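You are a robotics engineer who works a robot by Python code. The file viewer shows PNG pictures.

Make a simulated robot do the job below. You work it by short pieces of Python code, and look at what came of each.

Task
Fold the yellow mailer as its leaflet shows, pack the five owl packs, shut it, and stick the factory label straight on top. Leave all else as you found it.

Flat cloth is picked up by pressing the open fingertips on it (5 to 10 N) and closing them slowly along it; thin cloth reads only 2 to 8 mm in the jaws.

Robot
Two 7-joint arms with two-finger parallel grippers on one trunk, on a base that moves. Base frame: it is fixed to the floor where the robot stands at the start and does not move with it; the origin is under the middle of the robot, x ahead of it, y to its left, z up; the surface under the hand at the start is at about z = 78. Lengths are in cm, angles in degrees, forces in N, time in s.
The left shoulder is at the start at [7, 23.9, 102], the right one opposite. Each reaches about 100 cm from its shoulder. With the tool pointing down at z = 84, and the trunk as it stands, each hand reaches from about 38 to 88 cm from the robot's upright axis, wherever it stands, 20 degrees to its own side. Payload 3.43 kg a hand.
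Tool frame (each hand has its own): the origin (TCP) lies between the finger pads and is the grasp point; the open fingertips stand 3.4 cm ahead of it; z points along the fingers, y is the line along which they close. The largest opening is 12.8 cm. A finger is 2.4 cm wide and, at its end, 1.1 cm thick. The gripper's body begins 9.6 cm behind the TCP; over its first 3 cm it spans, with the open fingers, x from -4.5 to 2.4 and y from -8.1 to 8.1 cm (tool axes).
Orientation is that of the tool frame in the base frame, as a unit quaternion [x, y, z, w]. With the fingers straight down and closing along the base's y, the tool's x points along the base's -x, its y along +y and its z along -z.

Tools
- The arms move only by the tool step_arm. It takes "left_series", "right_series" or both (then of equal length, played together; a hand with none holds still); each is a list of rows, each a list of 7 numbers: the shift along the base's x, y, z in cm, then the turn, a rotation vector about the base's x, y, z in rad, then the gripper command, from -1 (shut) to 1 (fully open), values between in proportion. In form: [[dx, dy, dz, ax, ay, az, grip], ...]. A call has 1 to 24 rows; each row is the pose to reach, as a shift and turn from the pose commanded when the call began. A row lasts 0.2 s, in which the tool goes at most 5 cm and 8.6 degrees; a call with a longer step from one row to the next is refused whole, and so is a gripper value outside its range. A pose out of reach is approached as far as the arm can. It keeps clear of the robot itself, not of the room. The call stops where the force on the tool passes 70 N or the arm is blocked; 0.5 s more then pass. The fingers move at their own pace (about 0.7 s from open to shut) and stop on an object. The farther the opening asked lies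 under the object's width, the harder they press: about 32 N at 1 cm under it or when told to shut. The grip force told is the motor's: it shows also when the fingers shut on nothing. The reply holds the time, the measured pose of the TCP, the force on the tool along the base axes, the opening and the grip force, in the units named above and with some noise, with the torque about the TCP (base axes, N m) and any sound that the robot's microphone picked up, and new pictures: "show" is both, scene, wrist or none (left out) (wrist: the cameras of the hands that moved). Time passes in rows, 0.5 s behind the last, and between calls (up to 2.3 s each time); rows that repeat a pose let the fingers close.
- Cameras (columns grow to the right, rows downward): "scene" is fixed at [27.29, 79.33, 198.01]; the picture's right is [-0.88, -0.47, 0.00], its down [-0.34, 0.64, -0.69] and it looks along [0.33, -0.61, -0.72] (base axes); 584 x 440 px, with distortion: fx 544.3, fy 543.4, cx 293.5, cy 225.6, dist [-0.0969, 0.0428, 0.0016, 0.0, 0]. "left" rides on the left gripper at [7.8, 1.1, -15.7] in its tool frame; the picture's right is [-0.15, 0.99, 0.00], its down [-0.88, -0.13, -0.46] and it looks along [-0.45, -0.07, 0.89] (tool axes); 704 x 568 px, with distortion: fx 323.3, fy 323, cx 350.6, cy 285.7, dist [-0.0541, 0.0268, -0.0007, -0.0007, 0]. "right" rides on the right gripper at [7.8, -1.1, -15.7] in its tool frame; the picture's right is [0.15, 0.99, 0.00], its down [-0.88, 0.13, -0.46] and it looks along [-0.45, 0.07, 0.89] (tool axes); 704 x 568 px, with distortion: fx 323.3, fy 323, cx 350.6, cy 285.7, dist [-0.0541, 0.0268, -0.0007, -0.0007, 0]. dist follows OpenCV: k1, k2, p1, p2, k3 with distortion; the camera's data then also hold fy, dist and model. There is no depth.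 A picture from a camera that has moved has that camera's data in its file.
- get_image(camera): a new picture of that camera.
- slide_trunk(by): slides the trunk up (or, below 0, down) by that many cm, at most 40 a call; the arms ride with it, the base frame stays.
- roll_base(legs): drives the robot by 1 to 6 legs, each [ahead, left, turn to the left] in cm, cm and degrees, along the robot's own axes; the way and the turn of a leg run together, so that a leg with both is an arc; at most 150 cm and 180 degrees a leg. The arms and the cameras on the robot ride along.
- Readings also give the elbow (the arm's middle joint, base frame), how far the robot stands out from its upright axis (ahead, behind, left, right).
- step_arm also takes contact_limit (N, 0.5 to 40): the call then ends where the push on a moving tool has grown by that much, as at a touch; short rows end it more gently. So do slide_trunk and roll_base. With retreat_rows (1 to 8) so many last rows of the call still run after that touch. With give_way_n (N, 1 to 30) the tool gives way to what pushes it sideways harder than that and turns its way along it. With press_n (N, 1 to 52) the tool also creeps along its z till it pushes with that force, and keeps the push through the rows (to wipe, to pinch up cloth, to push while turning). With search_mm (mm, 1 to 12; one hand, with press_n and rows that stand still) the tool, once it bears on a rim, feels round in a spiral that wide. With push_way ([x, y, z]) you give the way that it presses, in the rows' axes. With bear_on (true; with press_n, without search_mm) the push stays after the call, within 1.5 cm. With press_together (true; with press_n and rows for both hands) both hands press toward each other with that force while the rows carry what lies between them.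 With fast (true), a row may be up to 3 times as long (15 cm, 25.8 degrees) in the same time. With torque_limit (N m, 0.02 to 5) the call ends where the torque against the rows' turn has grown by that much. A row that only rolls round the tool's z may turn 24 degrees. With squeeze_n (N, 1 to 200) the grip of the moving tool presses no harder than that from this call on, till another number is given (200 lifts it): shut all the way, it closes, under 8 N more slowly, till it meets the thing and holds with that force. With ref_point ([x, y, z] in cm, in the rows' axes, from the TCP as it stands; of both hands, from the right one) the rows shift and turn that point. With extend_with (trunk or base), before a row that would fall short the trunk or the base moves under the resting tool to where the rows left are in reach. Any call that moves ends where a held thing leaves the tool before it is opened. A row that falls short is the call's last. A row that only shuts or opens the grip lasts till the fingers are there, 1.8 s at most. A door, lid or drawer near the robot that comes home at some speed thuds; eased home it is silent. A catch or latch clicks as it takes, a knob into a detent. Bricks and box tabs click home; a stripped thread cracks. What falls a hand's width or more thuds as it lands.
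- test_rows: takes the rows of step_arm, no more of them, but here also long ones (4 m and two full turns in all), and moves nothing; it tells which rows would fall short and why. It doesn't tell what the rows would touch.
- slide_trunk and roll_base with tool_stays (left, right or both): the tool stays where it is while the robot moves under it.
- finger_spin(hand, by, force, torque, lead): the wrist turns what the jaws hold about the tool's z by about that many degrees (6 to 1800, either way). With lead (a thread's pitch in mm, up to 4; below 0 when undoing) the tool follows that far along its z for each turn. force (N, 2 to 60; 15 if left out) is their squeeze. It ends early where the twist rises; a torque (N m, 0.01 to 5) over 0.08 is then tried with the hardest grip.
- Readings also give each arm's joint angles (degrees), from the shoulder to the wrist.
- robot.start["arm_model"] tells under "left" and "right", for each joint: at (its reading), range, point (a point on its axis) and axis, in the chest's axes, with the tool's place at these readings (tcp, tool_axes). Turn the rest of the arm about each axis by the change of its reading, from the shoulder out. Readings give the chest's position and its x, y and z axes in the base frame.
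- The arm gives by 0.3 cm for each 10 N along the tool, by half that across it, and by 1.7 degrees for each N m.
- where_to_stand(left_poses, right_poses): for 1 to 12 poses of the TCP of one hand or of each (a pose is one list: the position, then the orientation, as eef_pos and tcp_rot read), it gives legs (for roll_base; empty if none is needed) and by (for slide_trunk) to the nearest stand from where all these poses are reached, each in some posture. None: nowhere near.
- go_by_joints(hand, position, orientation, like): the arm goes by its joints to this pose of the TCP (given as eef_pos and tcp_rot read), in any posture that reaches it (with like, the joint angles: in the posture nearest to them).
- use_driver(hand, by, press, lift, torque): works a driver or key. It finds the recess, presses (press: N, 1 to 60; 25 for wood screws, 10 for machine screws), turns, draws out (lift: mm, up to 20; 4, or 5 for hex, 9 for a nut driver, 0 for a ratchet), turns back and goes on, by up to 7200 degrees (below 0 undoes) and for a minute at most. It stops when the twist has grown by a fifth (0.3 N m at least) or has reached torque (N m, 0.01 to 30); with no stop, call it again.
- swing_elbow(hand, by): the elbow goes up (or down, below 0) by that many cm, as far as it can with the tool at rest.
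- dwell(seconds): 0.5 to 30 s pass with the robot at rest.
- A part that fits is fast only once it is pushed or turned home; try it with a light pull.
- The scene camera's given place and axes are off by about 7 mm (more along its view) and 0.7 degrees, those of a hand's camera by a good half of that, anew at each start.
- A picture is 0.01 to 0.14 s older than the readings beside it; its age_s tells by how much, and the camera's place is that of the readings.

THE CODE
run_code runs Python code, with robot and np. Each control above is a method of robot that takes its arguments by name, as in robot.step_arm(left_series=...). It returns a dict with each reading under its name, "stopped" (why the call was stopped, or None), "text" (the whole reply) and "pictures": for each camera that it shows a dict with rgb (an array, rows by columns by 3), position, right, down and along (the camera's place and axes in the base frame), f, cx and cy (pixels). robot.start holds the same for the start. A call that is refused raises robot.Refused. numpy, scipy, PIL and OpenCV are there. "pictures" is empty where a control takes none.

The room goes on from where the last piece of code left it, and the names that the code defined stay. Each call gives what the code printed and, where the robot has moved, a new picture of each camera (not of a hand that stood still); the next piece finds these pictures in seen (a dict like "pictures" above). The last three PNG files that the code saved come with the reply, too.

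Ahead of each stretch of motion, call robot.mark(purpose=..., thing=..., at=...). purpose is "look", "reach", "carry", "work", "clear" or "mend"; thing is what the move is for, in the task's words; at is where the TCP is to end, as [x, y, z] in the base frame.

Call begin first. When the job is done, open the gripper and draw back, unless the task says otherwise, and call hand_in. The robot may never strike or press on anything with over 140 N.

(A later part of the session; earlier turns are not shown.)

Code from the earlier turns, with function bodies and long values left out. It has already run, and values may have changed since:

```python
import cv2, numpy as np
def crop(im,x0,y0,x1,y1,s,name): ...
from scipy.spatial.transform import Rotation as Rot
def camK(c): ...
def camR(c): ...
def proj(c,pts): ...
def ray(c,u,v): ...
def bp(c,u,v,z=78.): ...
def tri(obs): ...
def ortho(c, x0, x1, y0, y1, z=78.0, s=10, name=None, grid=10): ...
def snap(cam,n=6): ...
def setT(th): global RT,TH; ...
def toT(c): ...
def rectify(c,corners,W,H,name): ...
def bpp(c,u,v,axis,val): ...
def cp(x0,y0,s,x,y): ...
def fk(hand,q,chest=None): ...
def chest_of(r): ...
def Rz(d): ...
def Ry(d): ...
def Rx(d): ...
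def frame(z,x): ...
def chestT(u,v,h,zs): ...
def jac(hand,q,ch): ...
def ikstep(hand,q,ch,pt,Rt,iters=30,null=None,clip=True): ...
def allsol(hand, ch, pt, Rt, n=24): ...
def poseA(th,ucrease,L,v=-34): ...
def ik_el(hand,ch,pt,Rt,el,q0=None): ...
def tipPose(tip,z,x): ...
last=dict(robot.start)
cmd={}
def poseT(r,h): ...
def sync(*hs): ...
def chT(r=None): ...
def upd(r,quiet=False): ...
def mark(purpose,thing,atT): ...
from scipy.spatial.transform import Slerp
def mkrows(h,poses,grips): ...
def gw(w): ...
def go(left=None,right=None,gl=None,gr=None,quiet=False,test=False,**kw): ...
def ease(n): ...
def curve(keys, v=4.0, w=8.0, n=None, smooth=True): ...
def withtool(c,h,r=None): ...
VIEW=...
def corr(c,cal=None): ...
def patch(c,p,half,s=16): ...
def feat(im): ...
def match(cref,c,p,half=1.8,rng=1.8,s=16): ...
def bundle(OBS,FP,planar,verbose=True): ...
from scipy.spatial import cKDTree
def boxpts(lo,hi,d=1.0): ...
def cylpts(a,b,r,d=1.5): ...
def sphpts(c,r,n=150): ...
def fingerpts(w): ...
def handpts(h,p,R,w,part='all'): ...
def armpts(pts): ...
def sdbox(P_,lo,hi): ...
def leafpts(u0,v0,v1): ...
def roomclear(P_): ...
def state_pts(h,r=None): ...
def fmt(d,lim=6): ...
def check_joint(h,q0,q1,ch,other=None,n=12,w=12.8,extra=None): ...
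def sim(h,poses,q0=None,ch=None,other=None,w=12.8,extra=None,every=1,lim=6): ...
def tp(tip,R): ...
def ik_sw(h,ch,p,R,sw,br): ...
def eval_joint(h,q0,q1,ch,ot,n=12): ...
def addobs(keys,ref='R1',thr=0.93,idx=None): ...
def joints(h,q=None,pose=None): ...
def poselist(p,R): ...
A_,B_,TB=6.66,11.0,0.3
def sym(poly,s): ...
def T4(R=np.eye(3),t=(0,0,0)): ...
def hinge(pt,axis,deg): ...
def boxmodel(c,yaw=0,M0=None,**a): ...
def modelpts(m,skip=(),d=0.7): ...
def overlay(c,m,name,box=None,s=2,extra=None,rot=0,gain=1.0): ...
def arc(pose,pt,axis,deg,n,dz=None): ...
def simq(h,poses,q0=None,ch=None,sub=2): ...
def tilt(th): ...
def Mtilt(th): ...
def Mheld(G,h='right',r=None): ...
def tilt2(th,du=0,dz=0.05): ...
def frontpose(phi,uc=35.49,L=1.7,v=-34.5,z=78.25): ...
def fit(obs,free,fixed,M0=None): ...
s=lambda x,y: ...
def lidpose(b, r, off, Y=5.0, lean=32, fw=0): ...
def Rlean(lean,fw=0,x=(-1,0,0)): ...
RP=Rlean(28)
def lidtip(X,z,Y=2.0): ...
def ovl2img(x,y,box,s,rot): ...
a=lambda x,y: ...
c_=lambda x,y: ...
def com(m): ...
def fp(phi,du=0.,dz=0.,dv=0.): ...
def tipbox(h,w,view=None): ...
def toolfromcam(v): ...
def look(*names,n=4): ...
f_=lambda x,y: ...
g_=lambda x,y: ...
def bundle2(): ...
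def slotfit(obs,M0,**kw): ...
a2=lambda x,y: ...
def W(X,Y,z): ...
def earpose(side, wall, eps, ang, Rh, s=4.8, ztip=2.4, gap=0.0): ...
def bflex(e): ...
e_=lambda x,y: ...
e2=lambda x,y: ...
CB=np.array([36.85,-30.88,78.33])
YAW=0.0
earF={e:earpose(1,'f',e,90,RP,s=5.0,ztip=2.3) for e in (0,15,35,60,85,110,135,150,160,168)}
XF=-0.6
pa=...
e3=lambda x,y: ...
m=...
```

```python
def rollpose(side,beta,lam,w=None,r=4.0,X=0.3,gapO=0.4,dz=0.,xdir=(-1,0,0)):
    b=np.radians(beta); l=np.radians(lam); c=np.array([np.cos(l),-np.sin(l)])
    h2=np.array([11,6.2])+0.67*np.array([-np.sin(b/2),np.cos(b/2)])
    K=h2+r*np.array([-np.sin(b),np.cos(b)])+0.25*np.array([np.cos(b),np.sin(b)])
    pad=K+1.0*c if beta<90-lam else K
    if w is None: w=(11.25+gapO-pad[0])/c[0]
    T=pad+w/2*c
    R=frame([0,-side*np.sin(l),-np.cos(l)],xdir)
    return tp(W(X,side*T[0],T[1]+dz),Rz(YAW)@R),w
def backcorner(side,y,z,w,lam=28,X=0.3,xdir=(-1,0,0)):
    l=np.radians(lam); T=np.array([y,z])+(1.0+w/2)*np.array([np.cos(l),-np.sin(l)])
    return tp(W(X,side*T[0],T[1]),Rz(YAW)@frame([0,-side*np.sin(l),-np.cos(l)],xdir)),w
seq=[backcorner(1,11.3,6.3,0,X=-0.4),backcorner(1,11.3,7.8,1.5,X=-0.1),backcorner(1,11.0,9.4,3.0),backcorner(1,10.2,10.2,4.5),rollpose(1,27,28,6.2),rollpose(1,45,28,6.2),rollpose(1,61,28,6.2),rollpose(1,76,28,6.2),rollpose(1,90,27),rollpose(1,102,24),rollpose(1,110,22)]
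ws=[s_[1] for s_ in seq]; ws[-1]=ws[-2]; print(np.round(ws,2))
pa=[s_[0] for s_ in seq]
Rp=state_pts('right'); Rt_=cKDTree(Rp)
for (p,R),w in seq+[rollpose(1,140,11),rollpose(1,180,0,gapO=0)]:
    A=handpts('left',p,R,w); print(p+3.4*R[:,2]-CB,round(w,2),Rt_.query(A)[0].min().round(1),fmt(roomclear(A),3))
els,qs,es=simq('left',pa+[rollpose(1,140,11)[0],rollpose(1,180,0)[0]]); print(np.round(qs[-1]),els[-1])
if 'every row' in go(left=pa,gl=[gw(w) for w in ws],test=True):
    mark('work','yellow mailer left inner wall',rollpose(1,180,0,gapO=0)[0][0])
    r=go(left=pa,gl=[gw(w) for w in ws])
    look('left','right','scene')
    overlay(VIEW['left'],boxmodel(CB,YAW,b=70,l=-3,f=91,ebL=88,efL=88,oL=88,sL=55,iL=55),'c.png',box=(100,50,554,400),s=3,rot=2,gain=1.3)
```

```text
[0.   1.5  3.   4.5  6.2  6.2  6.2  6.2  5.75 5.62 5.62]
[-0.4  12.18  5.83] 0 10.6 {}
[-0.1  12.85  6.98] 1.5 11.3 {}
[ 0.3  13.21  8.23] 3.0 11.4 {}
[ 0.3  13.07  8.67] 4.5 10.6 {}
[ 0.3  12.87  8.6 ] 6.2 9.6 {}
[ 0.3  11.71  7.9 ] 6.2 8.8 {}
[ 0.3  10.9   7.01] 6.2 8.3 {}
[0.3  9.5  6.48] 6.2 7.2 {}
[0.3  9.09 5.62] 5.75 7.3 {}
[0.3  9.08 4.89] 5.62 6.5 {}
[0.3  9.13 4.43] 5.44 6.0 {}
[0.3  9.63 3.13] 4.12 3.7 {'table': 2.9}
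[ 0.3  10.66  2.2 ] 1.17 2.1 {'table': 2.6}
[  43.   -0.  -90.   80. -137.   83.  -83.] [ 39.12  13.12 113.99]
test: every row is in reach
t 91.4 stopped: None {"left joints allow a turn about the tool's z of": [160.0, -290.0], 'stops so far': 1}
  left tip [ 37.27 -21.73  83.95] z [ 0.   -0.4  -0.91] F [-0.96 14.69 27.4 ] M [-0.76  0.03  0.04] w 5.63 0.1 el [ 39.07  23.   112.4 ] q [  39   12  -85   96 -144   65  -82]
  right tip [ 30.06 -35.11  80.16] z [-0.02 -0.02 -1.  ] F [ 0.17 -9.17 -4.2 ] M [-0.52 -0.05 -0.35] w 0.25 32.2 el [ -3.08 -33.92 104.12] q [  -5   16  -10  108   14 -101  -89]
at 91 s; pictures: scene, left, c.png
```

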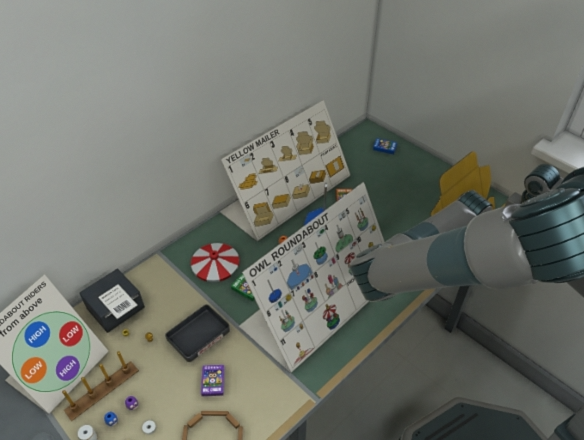

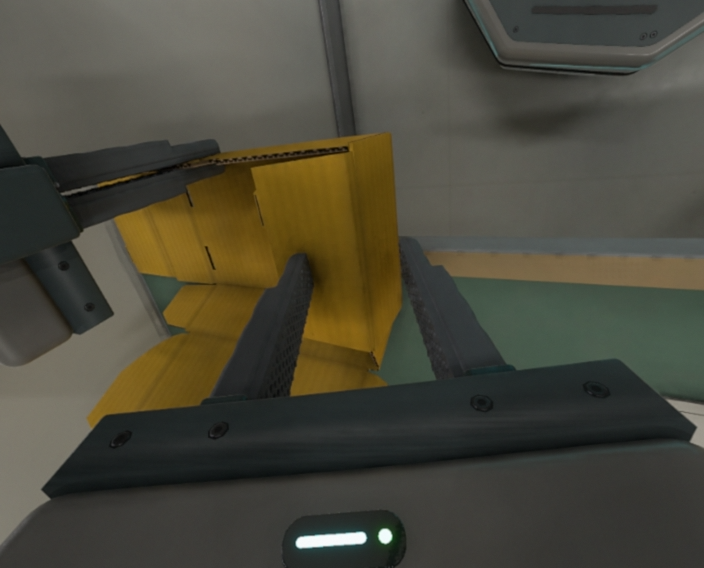

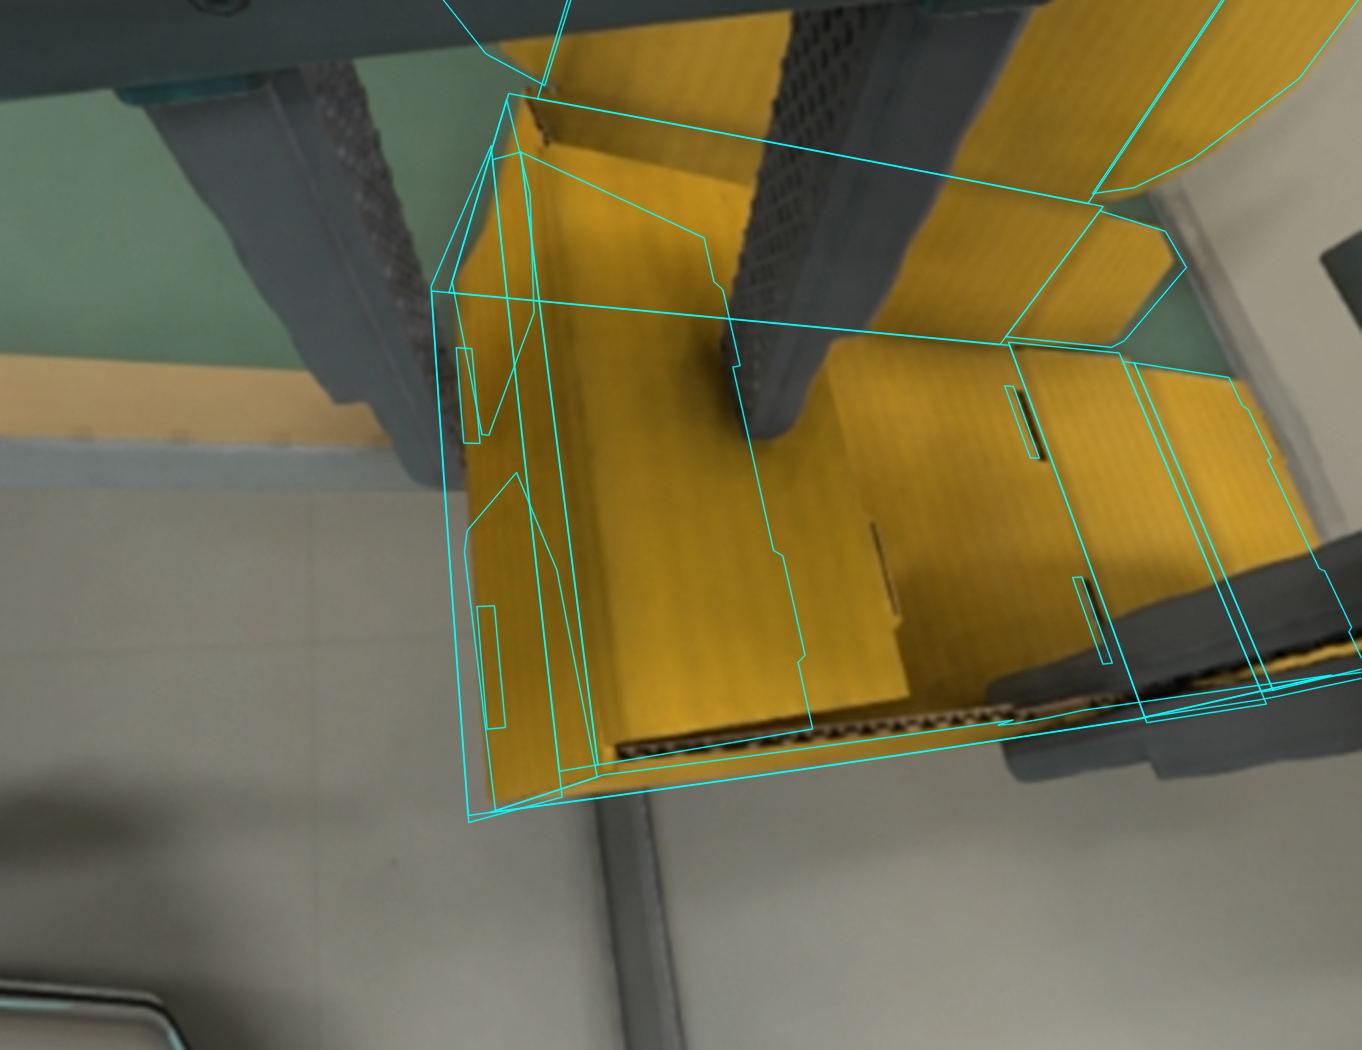

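```python
look('left','right',n=10)
overlay(VIEW['left'],None,'a.png',box=(230,115,410,215),s=8,rot=2,gain=1.8)
overlay(VIEW['left'],None,'b.png',box=(280,290,440,400),s=8,rot=2,gain=1.6)
overlay(VIEW['right'],None,'c.png',box=(100,250,420,420),s=4,gain=1.6)
e4=lambda x,y: ovl2img(x,y,(100,50,554,400),3,2)
m,d=fit([('left','iL',11,e4(908,695)),('left','iL',10,e4(895,630)),('left','iL',0,e4(620,742)),('left','iL',1,e4(552,143)),('left','oL',0,e4(489,800)),('left','back',3,e4(1100,207)),('left','slotR3.52',0,e4(1037,459)),('left','slotR-3.52',1,e4(1084,578)),('left','front',1,e4(512,797))],{'b':70,'oL':90,'sL':45,'iL':45,'u':CB[0],'v':CB[1],'yaw':0},{'f':91,'ebL':88,'efL':88,'ebR':-14,'l':-4})
```

```text
{'b': 63.15, 'oL': 88.65, 'sL': 44.82, 'iL': 43.15, 'u': 36.94, 'v': -31.47, 'yaw': -1.06} res [-0.5 -0.3  1.   1.5 -0.9 -0.   0.8 -0.3  0.4 -1.5 -1.6  2.3 -2.2 -0.4 -0.2 -0.4  1.1  0.6]
at 91 s; pictures: a.png, b.png, c.png
```

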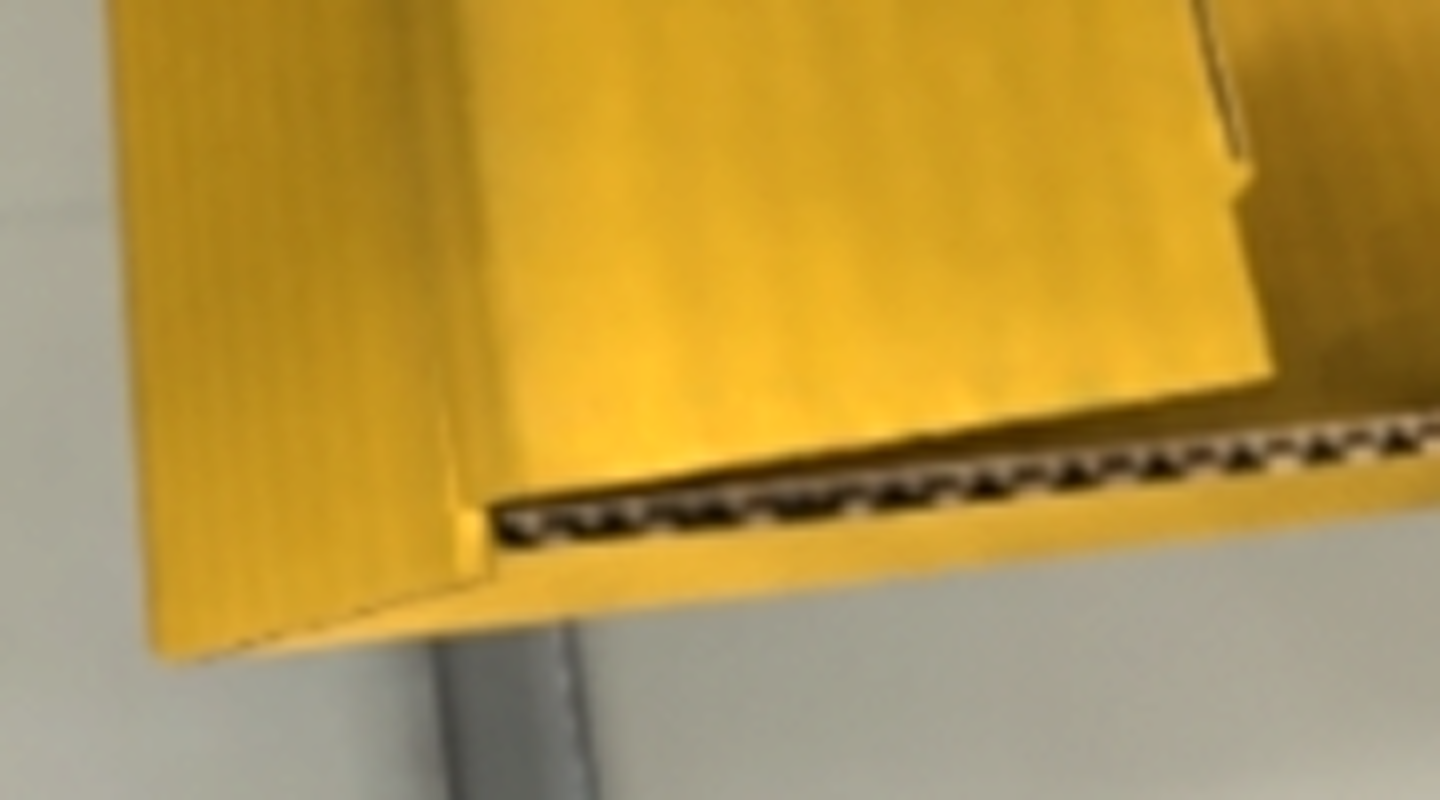

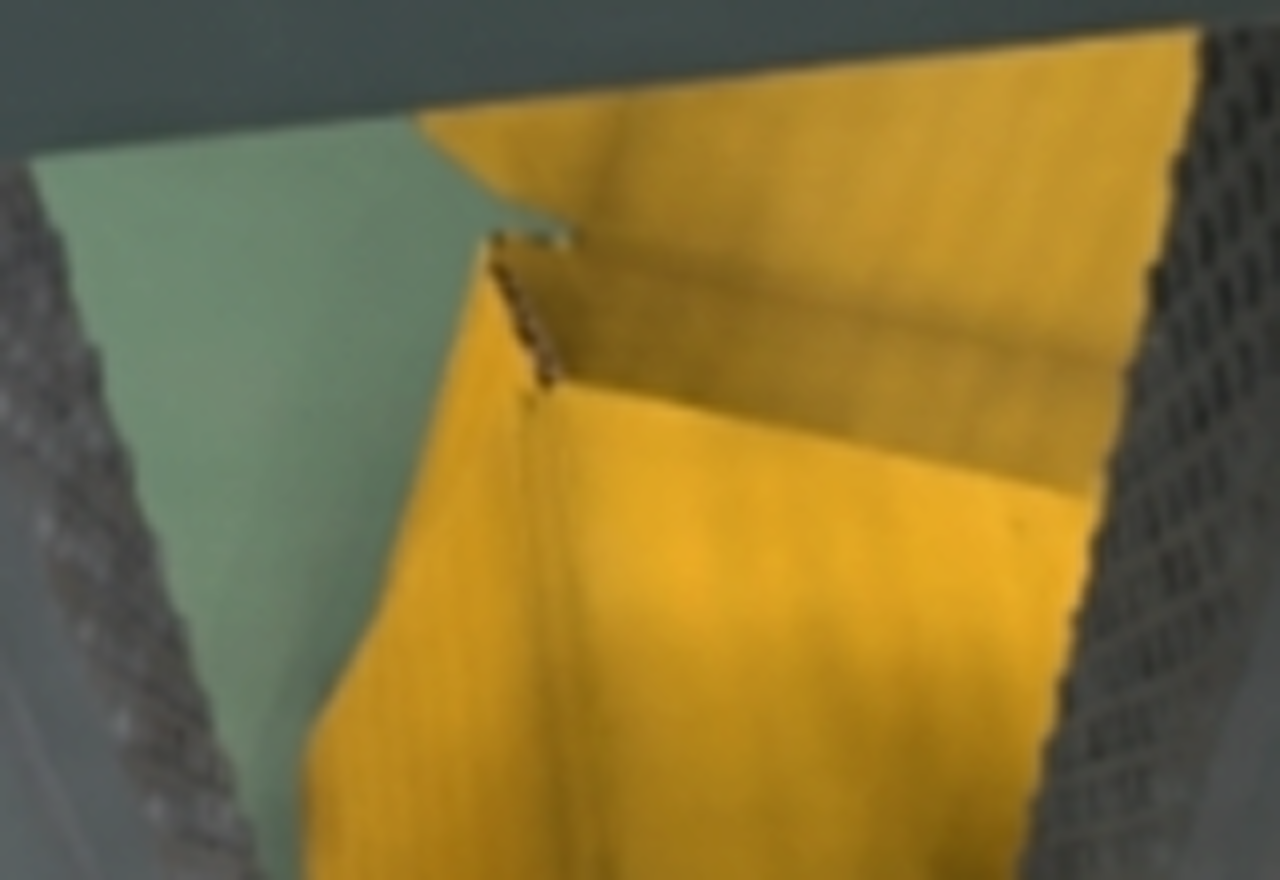

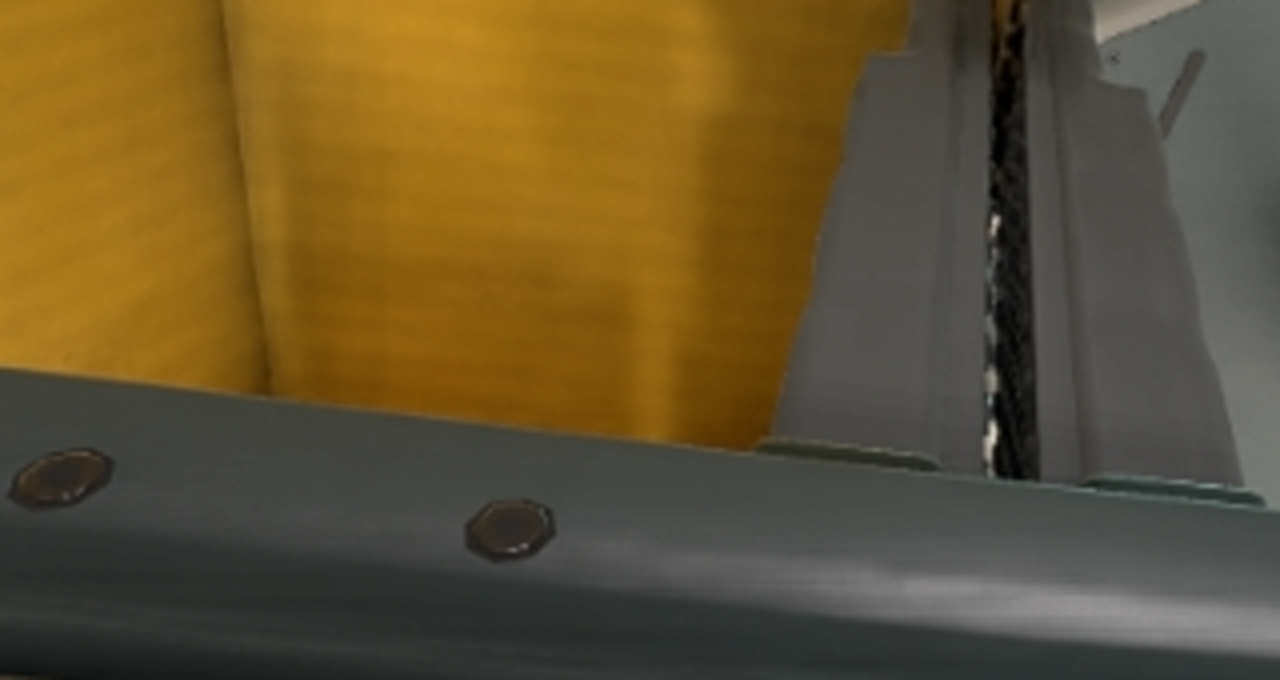

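```python
PH=28.
def Rcl(lam,ph): return Rx(-lam)@Ry(-ph)@frame([0,0,-1],[-1,0,0])
print(Rcl(28,0)[:,2],Rcl(0,28)[:,2])
def jaw(X,YI,zI,w,lam,ph):
    R=Rcl(lam,ph); c=R[:,1]*np.sign(R[1,1]); return tp(W(X,YI,zI)+c*w/2,R),w
seq=[jaw(0.3,6.6,7.0,5.6,24,0),jaw(0.3,6.4,8.4,7.2,24,0),jaw(0.3,5.6,9.8,9.0,22,2),jaw(0.3,5.2,9.6,9.6,18,6),jaw(0.5,5.6,7.8,9.2,12,12),jaw(0.8,6.6,5.6,8.2,6,18),jaw(1.1,7.6,3.6,7.0,2,24),jaw(1.4,8.0,2.4,6.4,0,PH)]
Rp=state_pts('right'); Rt_=cKDTree(Rp)
mm=boxmodel(CB,YAW,b=66,l=-4,f=90,ebL=80,efL=86,oL=66,sL=20,iL=20)
for (p,R),w in seq+[jaw(1.4,10.7,2.2,0.5,0,PH)]:
    A=handpts('left',p,R,w); print(p+3.4*R[:,2]-CB,w,'R',Rt_.query(A)[0].min().round(1),fmt(roomclear(A),3),{k:float(cKDTree(modelpts({k:mm[k]},d=.4)).query(A)[0].min().round(1)) for k in ('iL','oL','ebL','efL','front','dL')})
ps=[s_[0] for s_ in seq]+[jaw(1.4,10.7,2.2,0.5,0,PH)[0]]
els,qs,es=simq('left',ps); print(np.round(qs[-1]),els[-1],es.max())
pe=ps[-1]; mv=curve([pe,(pe[0]+[0,29,0],pe[1])]); els,qs,es=simq('left',mv,q0=qs[-1]); print(np.round(qs),els[-1],es.max())
```

```text
[ 0.   -0.47 -0.88] [ 0.47  0.   -0.88]
[0.3  9.16 5.86] 5.6 R 6.4 {} {'iL': 0.1, 'oL': 0.1, 'ebL': 0.5, 'efL': 0.8, 'front': 5.8, 'dL': 8.2}
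[0.3  9.69 6.94] 7.2 R 6.4 {} {'iL': 0.2, 'oL': 0.2, 'ebL': 1.6, 'efL': 2.2, 'front': 6.1, 'dL': 8.4}
[0.3  9.77 8.11] 9.0 R 5.1 {} {'iL': 0.4, 'oL': 0.8, 'ebL': 2.7, 'efL': 3.4, 'front': 6.7, 'dL': 8.5}
[0.3  9.77 8.12] 9.6 R 4.5 {} {'iL': 0.8, 'oL': 1.2, 'ebL': 3.1, 'efL': 3.8, 'front': 6.6, 'dL': 8.7}
[ 0.5  10.1   6.84] 9.2 R 4.0 {} {'iL': 1.1, 'oL': 1.0, 'ebL': 3.2, 'efL': 3.8, 'front': 6.1, 'dL': 8.6}
[ 0.8  10.68  5.17] 8.2 R 3.3 {} {'iL': 1.4, 'oL': 1.3, 'ebL': 3.2, 'efL': 3.8, 'front': 5.7, 'dL': 8.0}
[ 1.1  11.1   3.48] 7.0 R 2.9 {} {'iL': 1.1, 'oL': 1.2, 'ebL': 3.0, 'efL': 3.3, 'front': 4.8, 'dL': 7.7}
[ 1.4 11.2  2.4] 6.4 R 2.5 {'table': 2.7} {'iL': 0.8, 'oL': 0.9, 'ebL': 2.8, 'efL': 2.9, 'front': 4.1, 'dL': 7.8}
[ 1.4  10.95  2.2 ] 0.5 R 2.3 {'table': 2.6} {'iL': 0.0, 'oL': 0.0, 'ebL': 0.2, 'efL': 0.2, 'front': 4.0, 'dL': 7.7}
[  41.   -4. -104.   83. -164.   91.  -65.] [ 36.35  10.92 113.07] 0.0038126445700521275
[[  42.   -2. -105.   87. -164.   92.  -63.]
 [  43.    2. -107.   93. -164.   92.  -61.]
 [  44.    6. -110.   98. -164.   92.  -58.]
 [  46.   10. -114.  102. -164.   92.  -54.]
 [  49.   13. -119.  107. -164.   91.  -50.]
 [  52.   15. -125.  110. -164.   90.  -45.]
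 [  57.   16. -133.  113. -164.   87.  -37.]
 [  62.   14. -144.  116. -164.   85.  -27.]
 [  62.   16. -144.  117. -164.   85.  -28.]] [ 48.44  24.59 123.78] 0.5499374906975668
at 91 s; pictures: none, as the robot has not moved
```

```python
import inspect
names=['upd','sync','poseT','chT','mark','go','gw','curve','ease','arc','tp','frame','T4','Rlean','Rcl','jaw','W','earpose','rollpose','backcorner','fp','joints','poselist','fk','ikstep','sim','simq','check_joint','eval_joint','handpts','armpts','state_pts','roomclear','look','corr','proj','bp','tri','ortho','crop','cp','overlay','boxmodel','modelpts','com','fit','Mheld','allsol','ik_sw']
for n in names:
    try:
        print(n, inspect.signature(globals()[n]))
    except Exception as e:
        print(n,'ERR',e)
look('scene','left','right')
print(last.keys())
print(last['text'])
```

```text
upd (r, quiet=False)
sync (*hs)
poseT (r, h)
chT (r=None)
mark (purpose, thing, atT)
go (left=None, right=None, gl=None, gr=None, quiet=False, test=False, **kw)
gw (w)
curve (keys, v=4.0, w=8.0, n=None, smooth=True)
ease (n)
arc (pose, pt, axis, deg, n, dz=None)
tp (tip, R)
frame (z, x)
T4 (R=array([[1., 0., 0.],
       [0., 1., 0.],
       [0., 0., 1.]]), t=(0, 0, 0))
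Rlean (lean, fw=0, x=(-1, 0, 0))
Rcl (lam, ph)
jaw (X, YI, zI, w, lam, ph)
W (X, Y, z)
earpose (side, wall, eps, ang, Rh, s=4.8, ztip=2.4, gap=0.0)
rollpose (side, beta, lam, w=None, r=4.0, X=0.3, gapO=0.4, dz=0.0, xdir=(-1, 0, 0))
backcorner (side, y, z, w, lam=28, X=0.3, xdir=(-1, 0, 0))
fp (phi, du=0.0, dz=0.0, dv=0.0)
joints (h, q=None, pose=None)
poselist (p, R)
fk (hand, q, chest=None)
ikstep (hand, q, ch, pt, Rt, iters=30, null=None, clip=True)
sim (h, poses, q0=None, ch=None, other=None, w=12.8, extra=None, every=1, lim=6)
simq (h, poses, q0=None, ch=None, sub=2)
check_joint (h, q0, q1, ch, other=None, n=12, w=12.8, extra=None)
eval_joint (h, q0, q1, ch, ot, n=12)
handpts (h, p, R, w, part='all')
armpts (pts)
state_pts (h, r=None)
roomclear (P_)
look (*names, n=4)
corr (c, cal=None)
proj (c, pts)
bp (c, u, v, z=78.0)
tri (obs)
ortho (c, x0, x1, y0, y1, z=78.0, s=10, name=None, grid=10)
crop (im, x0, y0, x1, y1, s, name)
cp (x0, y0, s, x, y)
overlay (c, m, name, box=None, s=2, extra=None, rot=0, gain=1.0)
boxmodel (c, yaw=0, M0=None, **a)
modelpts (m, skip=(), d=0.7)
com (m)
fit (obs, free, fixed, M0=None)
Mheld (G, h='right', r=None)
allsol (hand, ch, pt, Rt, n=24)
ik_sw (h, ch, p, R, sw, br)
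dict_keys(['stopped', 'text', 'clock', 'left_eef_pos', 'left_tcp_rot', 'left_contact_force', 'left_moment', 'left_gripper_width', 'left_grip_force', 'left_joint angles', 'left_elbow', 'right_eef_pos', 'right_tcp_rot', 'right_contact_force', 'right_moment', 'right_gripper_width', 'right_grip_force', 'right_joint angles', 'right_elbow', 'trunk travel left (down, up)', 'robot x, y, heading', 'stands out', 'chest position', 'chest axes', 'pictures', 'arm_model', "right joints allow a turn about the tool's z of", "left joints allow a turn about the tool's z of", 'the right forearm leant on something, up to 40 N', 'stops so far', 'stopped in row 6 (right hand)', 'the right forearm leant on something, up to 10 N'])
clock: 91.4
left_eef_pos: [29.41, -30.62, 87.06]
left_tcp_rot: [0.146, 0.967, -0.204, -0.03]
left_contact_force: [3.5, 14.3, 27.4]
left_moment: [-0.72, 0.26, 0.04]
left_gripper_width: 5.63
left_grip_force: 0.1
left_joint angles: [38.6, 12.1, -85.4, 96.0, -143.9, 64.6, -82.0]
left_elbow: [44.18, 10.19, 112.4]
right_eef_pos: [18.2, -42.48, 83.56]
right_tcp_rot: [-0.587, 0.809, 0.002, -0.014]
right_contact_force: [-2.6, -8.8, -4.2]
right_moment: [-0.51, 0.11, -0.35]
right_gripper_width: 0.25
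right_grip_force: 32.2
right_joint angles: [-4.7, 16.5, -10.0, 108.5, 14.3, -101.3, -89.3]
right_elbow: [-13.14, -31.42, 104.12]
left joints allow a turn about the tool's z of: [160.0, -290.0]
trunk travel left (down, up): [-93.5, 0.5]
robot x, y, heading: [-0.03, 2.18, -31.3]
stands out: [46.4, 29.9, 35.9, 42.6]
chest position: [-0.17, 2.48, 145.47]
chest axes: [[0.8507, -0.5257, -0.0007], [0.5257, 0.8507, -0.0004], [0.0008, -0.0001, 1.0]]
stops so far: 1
at 91 s; pictures: none, as the robot has not moved
```

```python
from PIL import Image
for c in ('scene','left','right'):
    im=Image.fromarray(np.asarray(VIEW[c]['rgb']).astype(np.uint8))
    if c=='scene':
        im=im.resize((im.width*2,im.height*2),Image.LANCZOS)
    else:
        im=im.resize((int(im.width*1.5),int(im.height*1.5)),Image.LANCZOS)
    im.save(f'/tmp/v_{c}.png')
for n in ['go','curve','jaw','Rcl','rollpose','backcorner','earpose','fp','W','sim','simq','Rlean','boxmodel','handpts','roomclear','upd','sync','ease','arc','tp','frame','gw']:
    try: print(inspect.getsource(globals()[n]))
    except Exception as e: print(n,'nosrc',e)
```

```text
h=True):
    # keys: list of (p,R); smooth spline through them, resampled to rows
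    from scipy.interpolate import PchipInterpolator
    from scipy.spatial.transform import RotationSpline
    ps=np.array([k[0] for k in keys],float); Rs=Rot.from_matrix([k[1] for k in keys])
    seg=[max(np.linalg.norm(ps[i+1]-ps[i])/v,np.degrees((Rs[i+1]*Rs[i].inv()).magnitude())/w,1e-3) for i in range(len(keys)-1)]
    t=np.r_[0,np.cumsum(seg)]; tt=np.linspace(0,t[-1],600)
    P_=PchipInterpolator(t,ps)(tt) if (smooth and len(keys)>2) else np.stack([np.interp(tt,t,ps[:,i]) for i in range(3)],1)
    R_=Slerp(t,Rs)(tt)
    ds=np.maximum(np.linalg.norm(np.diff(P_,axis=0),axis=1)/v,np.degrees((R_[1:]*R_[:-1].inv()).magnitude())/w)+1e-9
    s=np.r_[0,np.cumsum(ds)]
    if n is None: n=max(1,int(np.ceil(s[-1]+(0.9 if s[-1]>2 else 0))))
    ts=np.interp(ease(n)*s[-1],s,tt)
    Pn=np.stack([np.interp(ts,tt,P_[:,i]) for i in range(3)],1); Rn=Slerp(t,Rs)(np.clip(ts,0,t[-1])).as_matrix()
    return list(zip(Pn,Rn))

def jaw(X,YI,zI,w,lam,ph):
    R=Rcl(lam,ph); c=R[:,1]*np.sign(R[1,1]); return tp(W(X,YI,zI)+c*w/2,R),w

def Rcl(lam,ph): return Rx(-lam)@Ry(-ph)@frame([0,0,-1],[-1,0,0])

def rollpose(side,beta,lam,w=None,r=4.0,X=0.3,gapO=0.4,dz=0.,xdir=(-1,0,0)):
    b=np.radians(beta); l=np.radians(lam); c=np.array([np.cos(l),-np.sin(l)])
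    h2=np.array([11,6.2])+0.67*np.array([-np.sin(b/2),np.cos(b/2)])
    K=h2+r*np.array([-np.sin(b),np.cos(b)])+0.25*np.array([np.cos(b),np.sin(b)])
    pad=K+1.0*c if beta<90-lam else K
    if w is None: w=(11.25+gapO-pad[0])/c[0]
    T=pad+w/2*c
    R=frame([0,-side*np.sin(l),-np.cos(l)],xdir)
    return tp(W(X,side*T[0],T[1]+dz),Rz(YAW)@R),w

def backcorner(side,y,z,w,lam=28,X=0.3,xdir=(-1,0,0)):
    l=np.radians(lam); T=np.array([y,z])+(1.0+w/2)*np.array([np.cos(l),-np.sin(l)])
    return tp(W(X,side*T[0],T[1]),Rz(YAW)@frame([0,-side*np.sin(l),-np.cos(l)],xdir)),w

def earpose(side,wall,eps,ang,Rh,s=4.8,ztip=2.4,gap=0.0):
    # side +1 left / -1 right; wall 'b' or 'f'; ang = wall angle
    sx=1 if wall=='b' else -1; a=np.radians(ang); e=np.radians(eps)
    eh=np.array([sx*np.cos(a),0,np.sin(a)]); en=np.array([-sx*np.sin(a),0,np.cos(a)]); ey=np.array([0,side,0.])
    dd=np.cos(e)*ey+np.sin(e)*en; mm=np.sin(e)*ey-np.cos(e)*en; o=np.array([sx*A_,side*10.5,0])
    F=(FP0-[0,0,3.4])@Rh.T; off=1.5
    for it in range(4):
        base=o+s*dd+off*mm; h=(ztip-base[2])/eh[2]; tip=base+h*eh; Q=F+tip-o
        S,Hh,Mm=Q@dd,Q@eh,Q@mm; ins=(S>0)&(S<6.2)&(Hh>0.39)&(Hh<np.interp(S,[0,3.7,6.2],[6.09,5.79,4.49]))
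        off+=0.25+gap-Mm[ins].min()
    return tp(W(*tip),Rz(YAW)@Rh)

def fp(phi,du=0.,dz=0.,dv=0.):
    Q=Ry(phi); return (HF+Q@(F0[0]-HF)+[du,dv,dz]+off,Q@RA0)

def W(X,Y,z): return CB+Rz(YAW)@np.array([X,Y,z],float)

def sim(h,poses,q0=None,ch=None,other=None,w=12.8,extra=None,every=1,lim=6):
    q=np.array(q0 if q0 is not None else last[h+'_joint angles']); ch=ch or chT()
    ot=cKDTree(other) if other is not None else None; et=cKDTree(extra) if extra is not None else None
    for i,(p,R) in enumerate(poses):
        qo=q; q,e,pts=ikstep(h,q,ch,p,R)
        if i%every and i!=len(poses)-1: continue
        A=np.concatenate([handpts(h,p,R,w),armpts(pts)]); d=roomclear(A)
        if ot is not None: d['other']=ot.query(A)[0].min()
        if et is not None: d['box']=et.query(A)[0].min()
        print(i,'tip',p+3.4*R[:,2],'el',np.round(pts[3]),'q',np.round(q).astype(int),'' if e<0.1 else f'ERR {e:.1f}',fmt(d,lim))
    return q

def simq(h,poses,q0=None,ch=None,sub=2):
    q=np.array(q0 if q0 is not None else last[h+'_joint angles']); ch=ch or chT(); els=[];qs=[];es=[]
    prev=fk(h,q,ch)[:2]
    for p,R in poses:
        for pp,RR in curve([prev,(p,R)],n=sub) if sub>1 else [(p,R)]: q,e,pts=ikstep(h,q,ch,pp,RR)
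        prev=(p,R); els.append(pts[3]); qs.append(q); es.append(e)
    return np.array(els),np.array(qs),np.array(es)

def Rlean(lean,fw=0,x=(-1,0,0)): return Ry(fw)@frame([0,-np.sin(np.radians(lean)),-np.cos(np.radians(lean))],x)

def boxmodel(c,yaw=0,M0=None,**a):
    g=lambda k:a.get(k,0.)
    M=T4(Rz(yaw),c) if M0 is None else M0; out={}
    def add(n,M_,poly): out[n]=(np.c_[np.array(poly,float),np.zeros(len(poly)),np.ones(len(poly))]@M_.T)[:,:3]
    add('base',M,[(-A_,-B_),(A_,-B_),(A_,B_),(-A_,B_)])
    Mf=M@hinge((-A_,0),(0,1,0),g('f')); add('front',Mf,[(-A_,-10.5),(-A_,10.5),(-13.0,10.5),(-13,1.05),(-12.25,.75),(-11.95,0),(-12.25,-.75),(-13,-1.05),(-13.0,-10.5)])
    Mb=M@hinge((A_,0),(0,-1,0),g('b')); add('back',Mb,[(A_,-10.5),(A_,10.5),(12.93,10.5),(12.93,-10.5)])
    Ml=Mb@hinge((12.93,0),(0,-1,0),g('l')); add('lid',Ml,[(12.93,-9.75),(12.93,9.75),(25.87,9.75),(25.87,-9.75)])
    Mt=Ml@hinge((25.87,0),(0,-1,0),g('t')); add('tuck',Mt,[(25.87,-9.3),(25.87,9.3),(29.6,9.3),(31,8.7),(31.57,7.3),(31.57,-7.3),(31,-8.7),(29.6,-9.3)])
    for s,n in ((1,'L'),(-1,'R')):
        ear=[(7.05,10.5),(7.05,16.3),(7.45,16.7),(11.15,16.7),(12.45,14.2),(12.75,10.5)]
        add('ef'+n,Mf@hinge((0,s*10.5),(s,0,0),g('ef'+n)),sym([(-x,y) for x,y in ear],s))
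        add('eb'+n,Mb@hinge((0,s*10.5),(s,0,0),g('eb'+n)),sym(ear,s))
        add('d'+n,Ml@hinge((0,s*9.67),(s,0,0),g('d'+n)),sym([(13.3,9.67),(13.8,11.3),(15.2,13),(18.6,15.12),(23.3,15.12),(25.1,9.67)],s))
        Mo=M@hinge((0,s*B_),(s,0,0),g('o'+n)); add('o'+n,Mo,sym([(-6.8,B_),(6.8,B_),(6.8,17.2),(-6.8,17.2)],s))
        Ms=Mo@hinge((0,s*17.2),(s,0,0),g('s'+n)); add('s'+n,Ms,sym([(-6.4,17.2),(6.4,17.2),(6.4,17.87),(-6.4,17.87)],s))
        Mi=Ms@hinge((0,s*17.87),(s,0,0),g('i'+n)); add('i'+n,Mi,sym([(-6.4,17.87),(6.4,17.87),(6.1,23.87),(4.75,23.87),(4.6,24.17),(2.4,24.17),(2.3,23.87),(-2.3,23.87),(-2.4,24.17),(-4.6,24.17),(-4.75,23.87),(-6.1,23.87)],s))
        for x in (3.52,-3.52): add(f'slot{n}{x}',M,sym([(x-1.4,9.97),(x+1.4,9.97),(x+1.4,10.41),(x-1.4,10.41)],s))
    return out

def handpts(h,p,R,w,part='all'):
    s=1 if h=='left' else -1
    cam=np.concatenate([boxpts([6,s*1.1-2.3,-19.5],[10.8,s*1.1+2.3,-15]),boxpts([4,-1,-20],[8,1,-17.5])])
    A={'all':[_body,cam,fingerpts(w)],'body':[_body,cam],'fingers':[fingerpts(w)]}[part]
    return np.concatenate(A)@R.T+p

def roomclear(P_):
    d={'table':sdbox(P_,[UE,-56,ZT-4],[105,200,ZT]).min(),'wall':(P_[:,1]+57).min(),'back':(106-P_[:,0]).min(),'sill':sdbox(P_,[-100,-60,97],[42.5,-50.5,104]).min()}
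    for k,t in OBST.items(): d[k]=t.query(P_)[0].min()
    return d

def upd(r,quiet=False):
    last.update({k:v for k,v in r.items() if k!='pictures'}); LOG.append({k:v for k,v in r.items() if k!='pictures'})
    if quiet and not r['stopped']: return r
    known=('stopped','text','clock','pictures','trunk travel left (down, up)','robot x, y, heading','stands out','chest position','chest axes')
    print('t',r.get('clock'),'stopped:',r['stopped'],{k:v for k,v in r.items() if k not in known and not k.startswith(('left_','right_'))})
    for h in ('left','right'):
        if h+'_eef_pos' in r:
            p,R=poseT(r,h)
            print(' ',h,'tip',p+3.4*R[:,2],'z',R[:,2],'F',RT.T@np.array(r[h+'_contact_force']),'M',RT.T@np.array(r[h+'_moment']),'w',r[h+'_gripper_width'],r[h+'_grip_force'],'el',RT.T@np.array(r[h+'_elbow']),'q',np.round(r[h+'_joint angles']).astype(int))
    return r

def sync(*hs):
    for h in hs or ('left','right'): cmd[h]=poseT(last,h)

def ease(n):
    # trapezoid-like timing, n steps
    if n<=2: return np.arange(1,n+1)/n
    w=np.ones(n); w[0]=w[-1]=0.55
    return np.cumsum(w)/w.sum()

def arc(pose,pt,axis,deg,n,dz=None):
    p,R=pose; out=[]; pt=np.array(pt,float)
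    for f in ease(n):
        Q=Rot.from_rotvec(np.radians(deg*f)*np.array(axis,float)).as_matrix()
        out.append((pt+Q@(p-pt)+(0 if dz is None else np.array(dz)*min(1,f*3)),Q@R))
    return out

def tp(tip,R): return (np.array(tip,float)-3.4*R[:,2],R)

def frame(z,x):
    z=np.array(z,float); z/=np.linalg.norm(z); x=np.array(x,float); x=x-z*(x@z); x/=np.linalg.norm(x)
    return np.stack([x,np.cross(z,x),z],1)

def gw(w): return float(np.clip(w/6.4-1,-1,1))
at 91 s; pictures: v_scene.png, v_left.png, v_right.png
```

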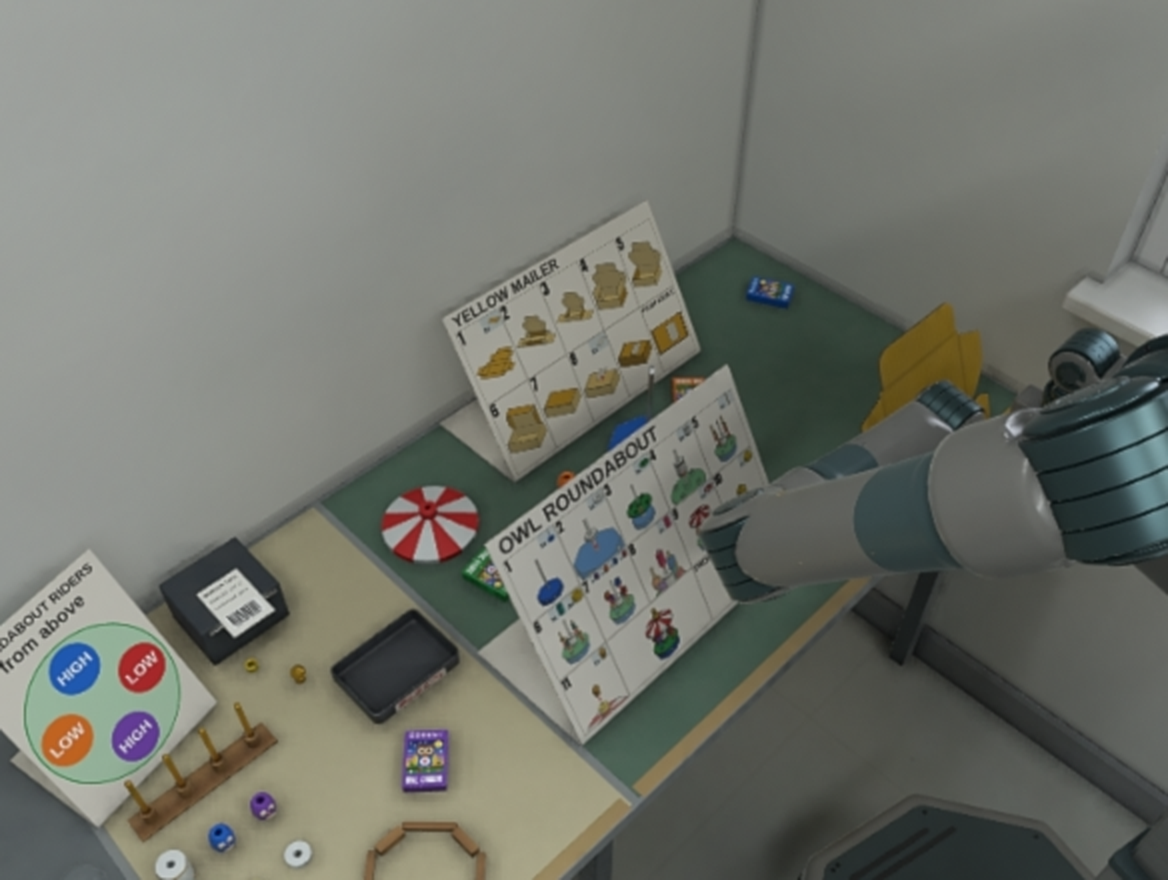

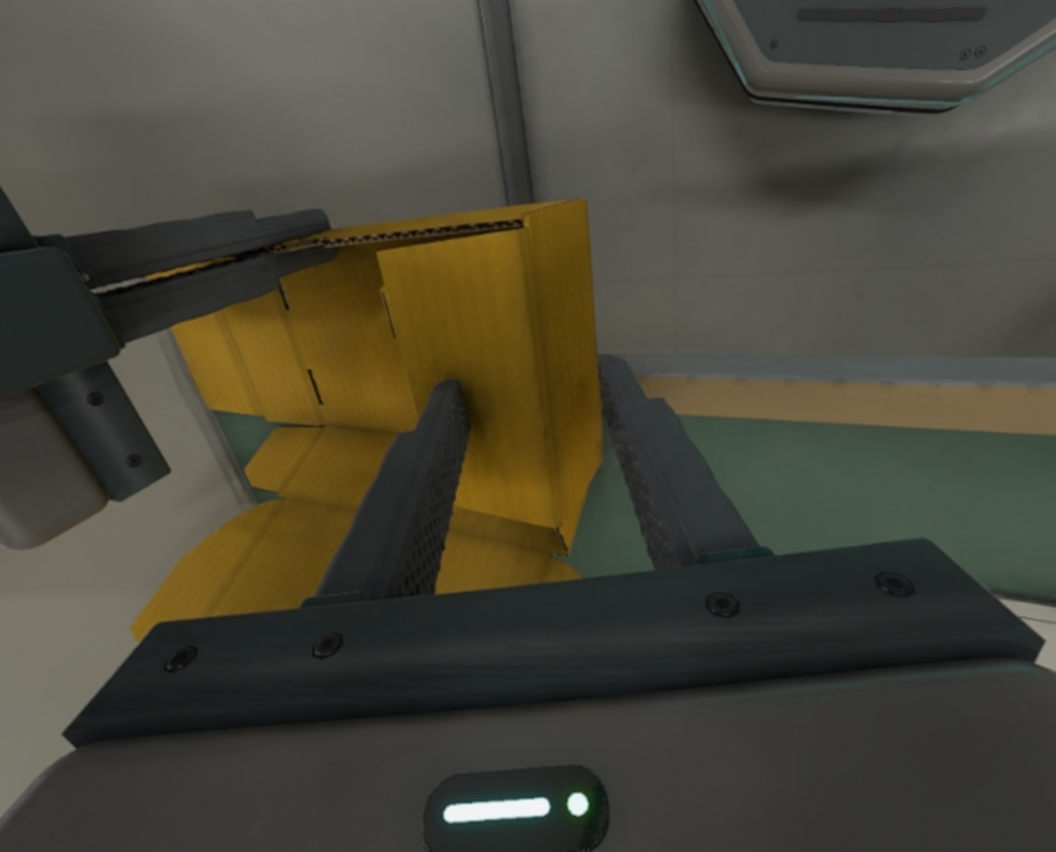

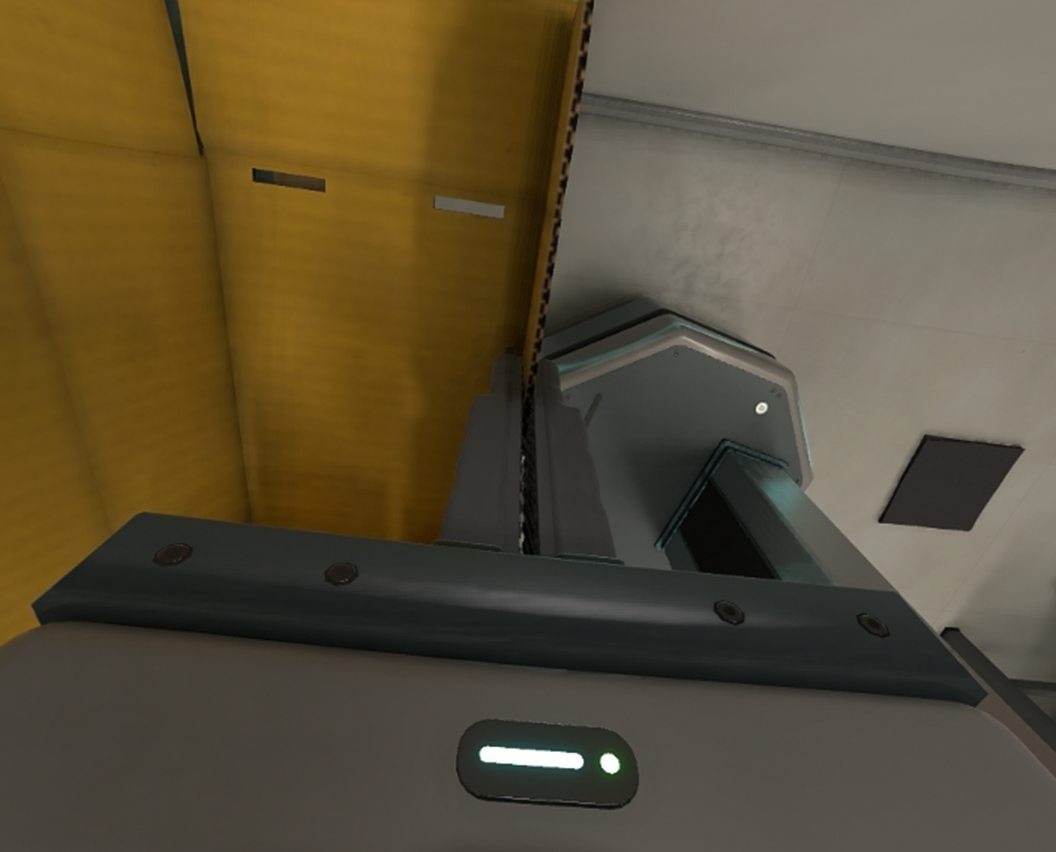

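```python
print(CB,YAW)
def jawIO(X,I,O,ph,side=1):
    I=np.array(I,float);O=np.array(O,float); d=O-I; w=np.linalg.norm(d); lam=np.degrees(np.arctan2(-d[1],d[0])); m=(I+O)/2
    R=Rz(YAW)@Rcl(side*lam,ph)
    return tp(W(X,side*m[0],m[1]),R),w
print(Rcl(0,10)[:,2],Rcl(20,0)[:,2])
K=[(0.3,(6.6,7.8),(11.7,5.2),0),(0.4,(5.4,9.4),(11.7,5.5),0),(0.7,(4.4,9.2),(11.7,5.3),1),(1.4,(4.6,6.8),(11.7,4.8),5),(2.2,(6.6,4.2),(11.7,3.8),9),(2.5,(9.2,3.0),(11.6,3.0),11)]
S1=[jawIO(*k) for k in K]
oth=state_pts('right')
q=None
for ps,w in S1:
    q=sim('left',[ps],q0=q,other=oth,w=w)
pc=jawIO(2.5,(10.75,3.0),(11.25,3.0),11)[0]
dr=arc(pc,W(A_,11,0),(0,-1,0),22,3)
q=sim('left',[pc]+dr,q0=q,other=oth,w=0.5)
print([ (p+3.4*R[:,2]-CB) for p,R in dr])
```

```text
[ 36.85 -30.88  78.33] 0.0
[ 0.17  0.   -0.98] [ 0.   -0.34 -0.94]
0 tip [ 37.15 -21.73  84.83] el [ 39.  24. 112.] q [  38   14  -85   97 -144   61  -83]  {'table': 5.0}
0 tip [ 37.25 -22.33  85.78] el [ 38.  26. 112.] q [  37   15  -84   99 -145   57  -84]  {'table': 5.2, 'other': 5.6}
0 tip [ 37.55 -22.83  85.58] el [ 39.  24. 112.] q [  38   13  -84   97 -145   61  -82]  {'table': 5.1, 'other': 4.6}
0 tip [ 38.25 -22.73  84.13] el [ 39.  18. 113.] q [  41    6  -87   92 -147   74  -79]  {'table': 4.8, 'other': 3.3}
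0 tip [ 39.05 -21.73  82.33] el [ 39.  14. 114.] q [  42    0  -90   84 -147   83  -78]  {'table': 3.9, 'other': 1.6}
0 tip [ 39.35 -20.48  81.33] el [ 38.  13. 114.] q [  42   -2  -92   81 -148   86  -78]  {'table': 3.2, 'other': 1.8}
0 tip [ 39.35 -19.88  81.33] el [ 38.  13. 114.] q [  42   -1  -92   82 -148   86  -78]  {'table': 3.2, 'other': 2.4}
1 tip [ 39.07 -19.88  80.9 ] el [ 38.  13. 113.] q [  41   -2  -95   83 -154   87  -74]  {'table': 2.7, 'other': 2.3}
2 tip [ 38.68 -19.88  80.05] el [ 40.   8. 117.] q [  49   -7 -114   82 -154   86  -56]  {'table': 1.9, 'other': 2.4}
3 tip [ 38.53 -19.88  79.55] el [ 38.   7. 116.] q [  47   -9 -118   81 -159   88  -52]  {'table': 1.5, 'other': 2.4}
[array([ 2.22, 11.  ,  2.57]), array([ 1.83, 11.  ,  1.72]), array([ 1.68, 11.  ,  1.22])]
at 91 s; pictures: none, as the robot has not moved
```

```python
K=[(0.3,(6.6,7.8),(11.7,5.2),0),(0.3,(5.4,9.4),(11.7,5.5),2),(0.3,(4.4,9.2),(11.7,5.3),5),(0.4,(4.8,6.8),(11.7,4.8),10),(0.6,(7.0,4.2),(11.6,3.7),14),(0.7,(9.4,2.9),(11.5,2.9),16)]
S1=[jawIO(*k) for k in K]
oth=state_pts('right'); q=None
for ps,w in S1: q=sim('left',[ps],q0=q,other=oth,w=w,lim=4)
# rows: interpolate to respect limits
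def seqrows(h,S,w0,per=None):
    rows=[];gs=[];prev=cmd[h];wp=w0
    for i,(ps,w) in enumerate(S):
        n=max(1,int(np.ceil(max(np.linalg.norm(ps[0]-prev[0])/2.6,np.degrees(Rot.from_matrix(ps[1]@prev[1].T).magnitude())/7.5,abs(w-wp)/1.8))))
        if per: n=max(n,per)
        sl=Slerp([0,1],Rot.from_matrix([prev[1],ps[1]]))
        for j in range(1,n+1):
            f=j/n; R=sl(f).as_matrix(); tip=(prev[0]+3.4*prev[1][:,2])*(1-f)+f*(ps[0]+3.4*ps[1][:,2])
            rows.append(tp(tip,R)); gs.append(gw(wp*(1-f)+w*f))
        prev=ps;wp=w
    return rows,gs
rows,gs=seqrows('left',S1,5.6); print(len(rows))
mark('mend','yellow mailer: left side wall and ears',rows[-1][0])
r=go(left=rows,gl=gs)
look('scene','left','right')
```

```text
0 tip [ 37.15 -21.73  84.83] el [ 39.  24. 112.] q [  38   14  -85   97 -144   61  -83]  {}
0 tip [ 37.15 -22.33  85.78] el [ 38.  26. 112.] q [  36   15  -84  100 -148   58  -81]  {}
0 tip [ 37.15 -22.83  85.58] el [ 38.  23. 111.] q [  36   12  -85   99 -152   64  -78]  {}
0 tip [ 37.25 -22.63  84.13] el [ 37.  18. 112.] q [  38    5  -87   94 -155   77  -76]  {'other': 3.3}
0 tip [ 37.45 -21.58  82.28] el [ 37.  14. 112.] q [  39    0  -90   88 -156   85  -75]  {'other': 2.0}
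0 tip [ 37.55 -20.43  81.23] el [ 36.  12. 112.] q [  39   -2  -92   84 -156   90  -76]  {'table': 3.5, 'other': 1.8}
9
t 93.7 stopped: None {"left joints allow a turn about the tool's z of": [130.0, -250.0], 'stops so far': 1}
  left tip [ 37.61 -20.24  82.26] z [ 0.27  0.02 -0.96] F [-0.66 12.06 28.4 ] M [0.72 0.38 0.19] w 5.81 31.6 el [ 39.16  11.06 115.17] q [  45   -3 -100   86 -149   89  -68]
  right tip [ 30.12 -35.07  80.19] z [-0.   -0.02 -1.  ] F [-0.34 -5.24 -3.4 ] M [-0.75 -0.5  -0.3 ] w 0.25 31.8 el [ -3.37 -33.64 104.33] q [  -5   16  -10  109   14 -101  -89]
at 94 s; pictures: scene, left
```

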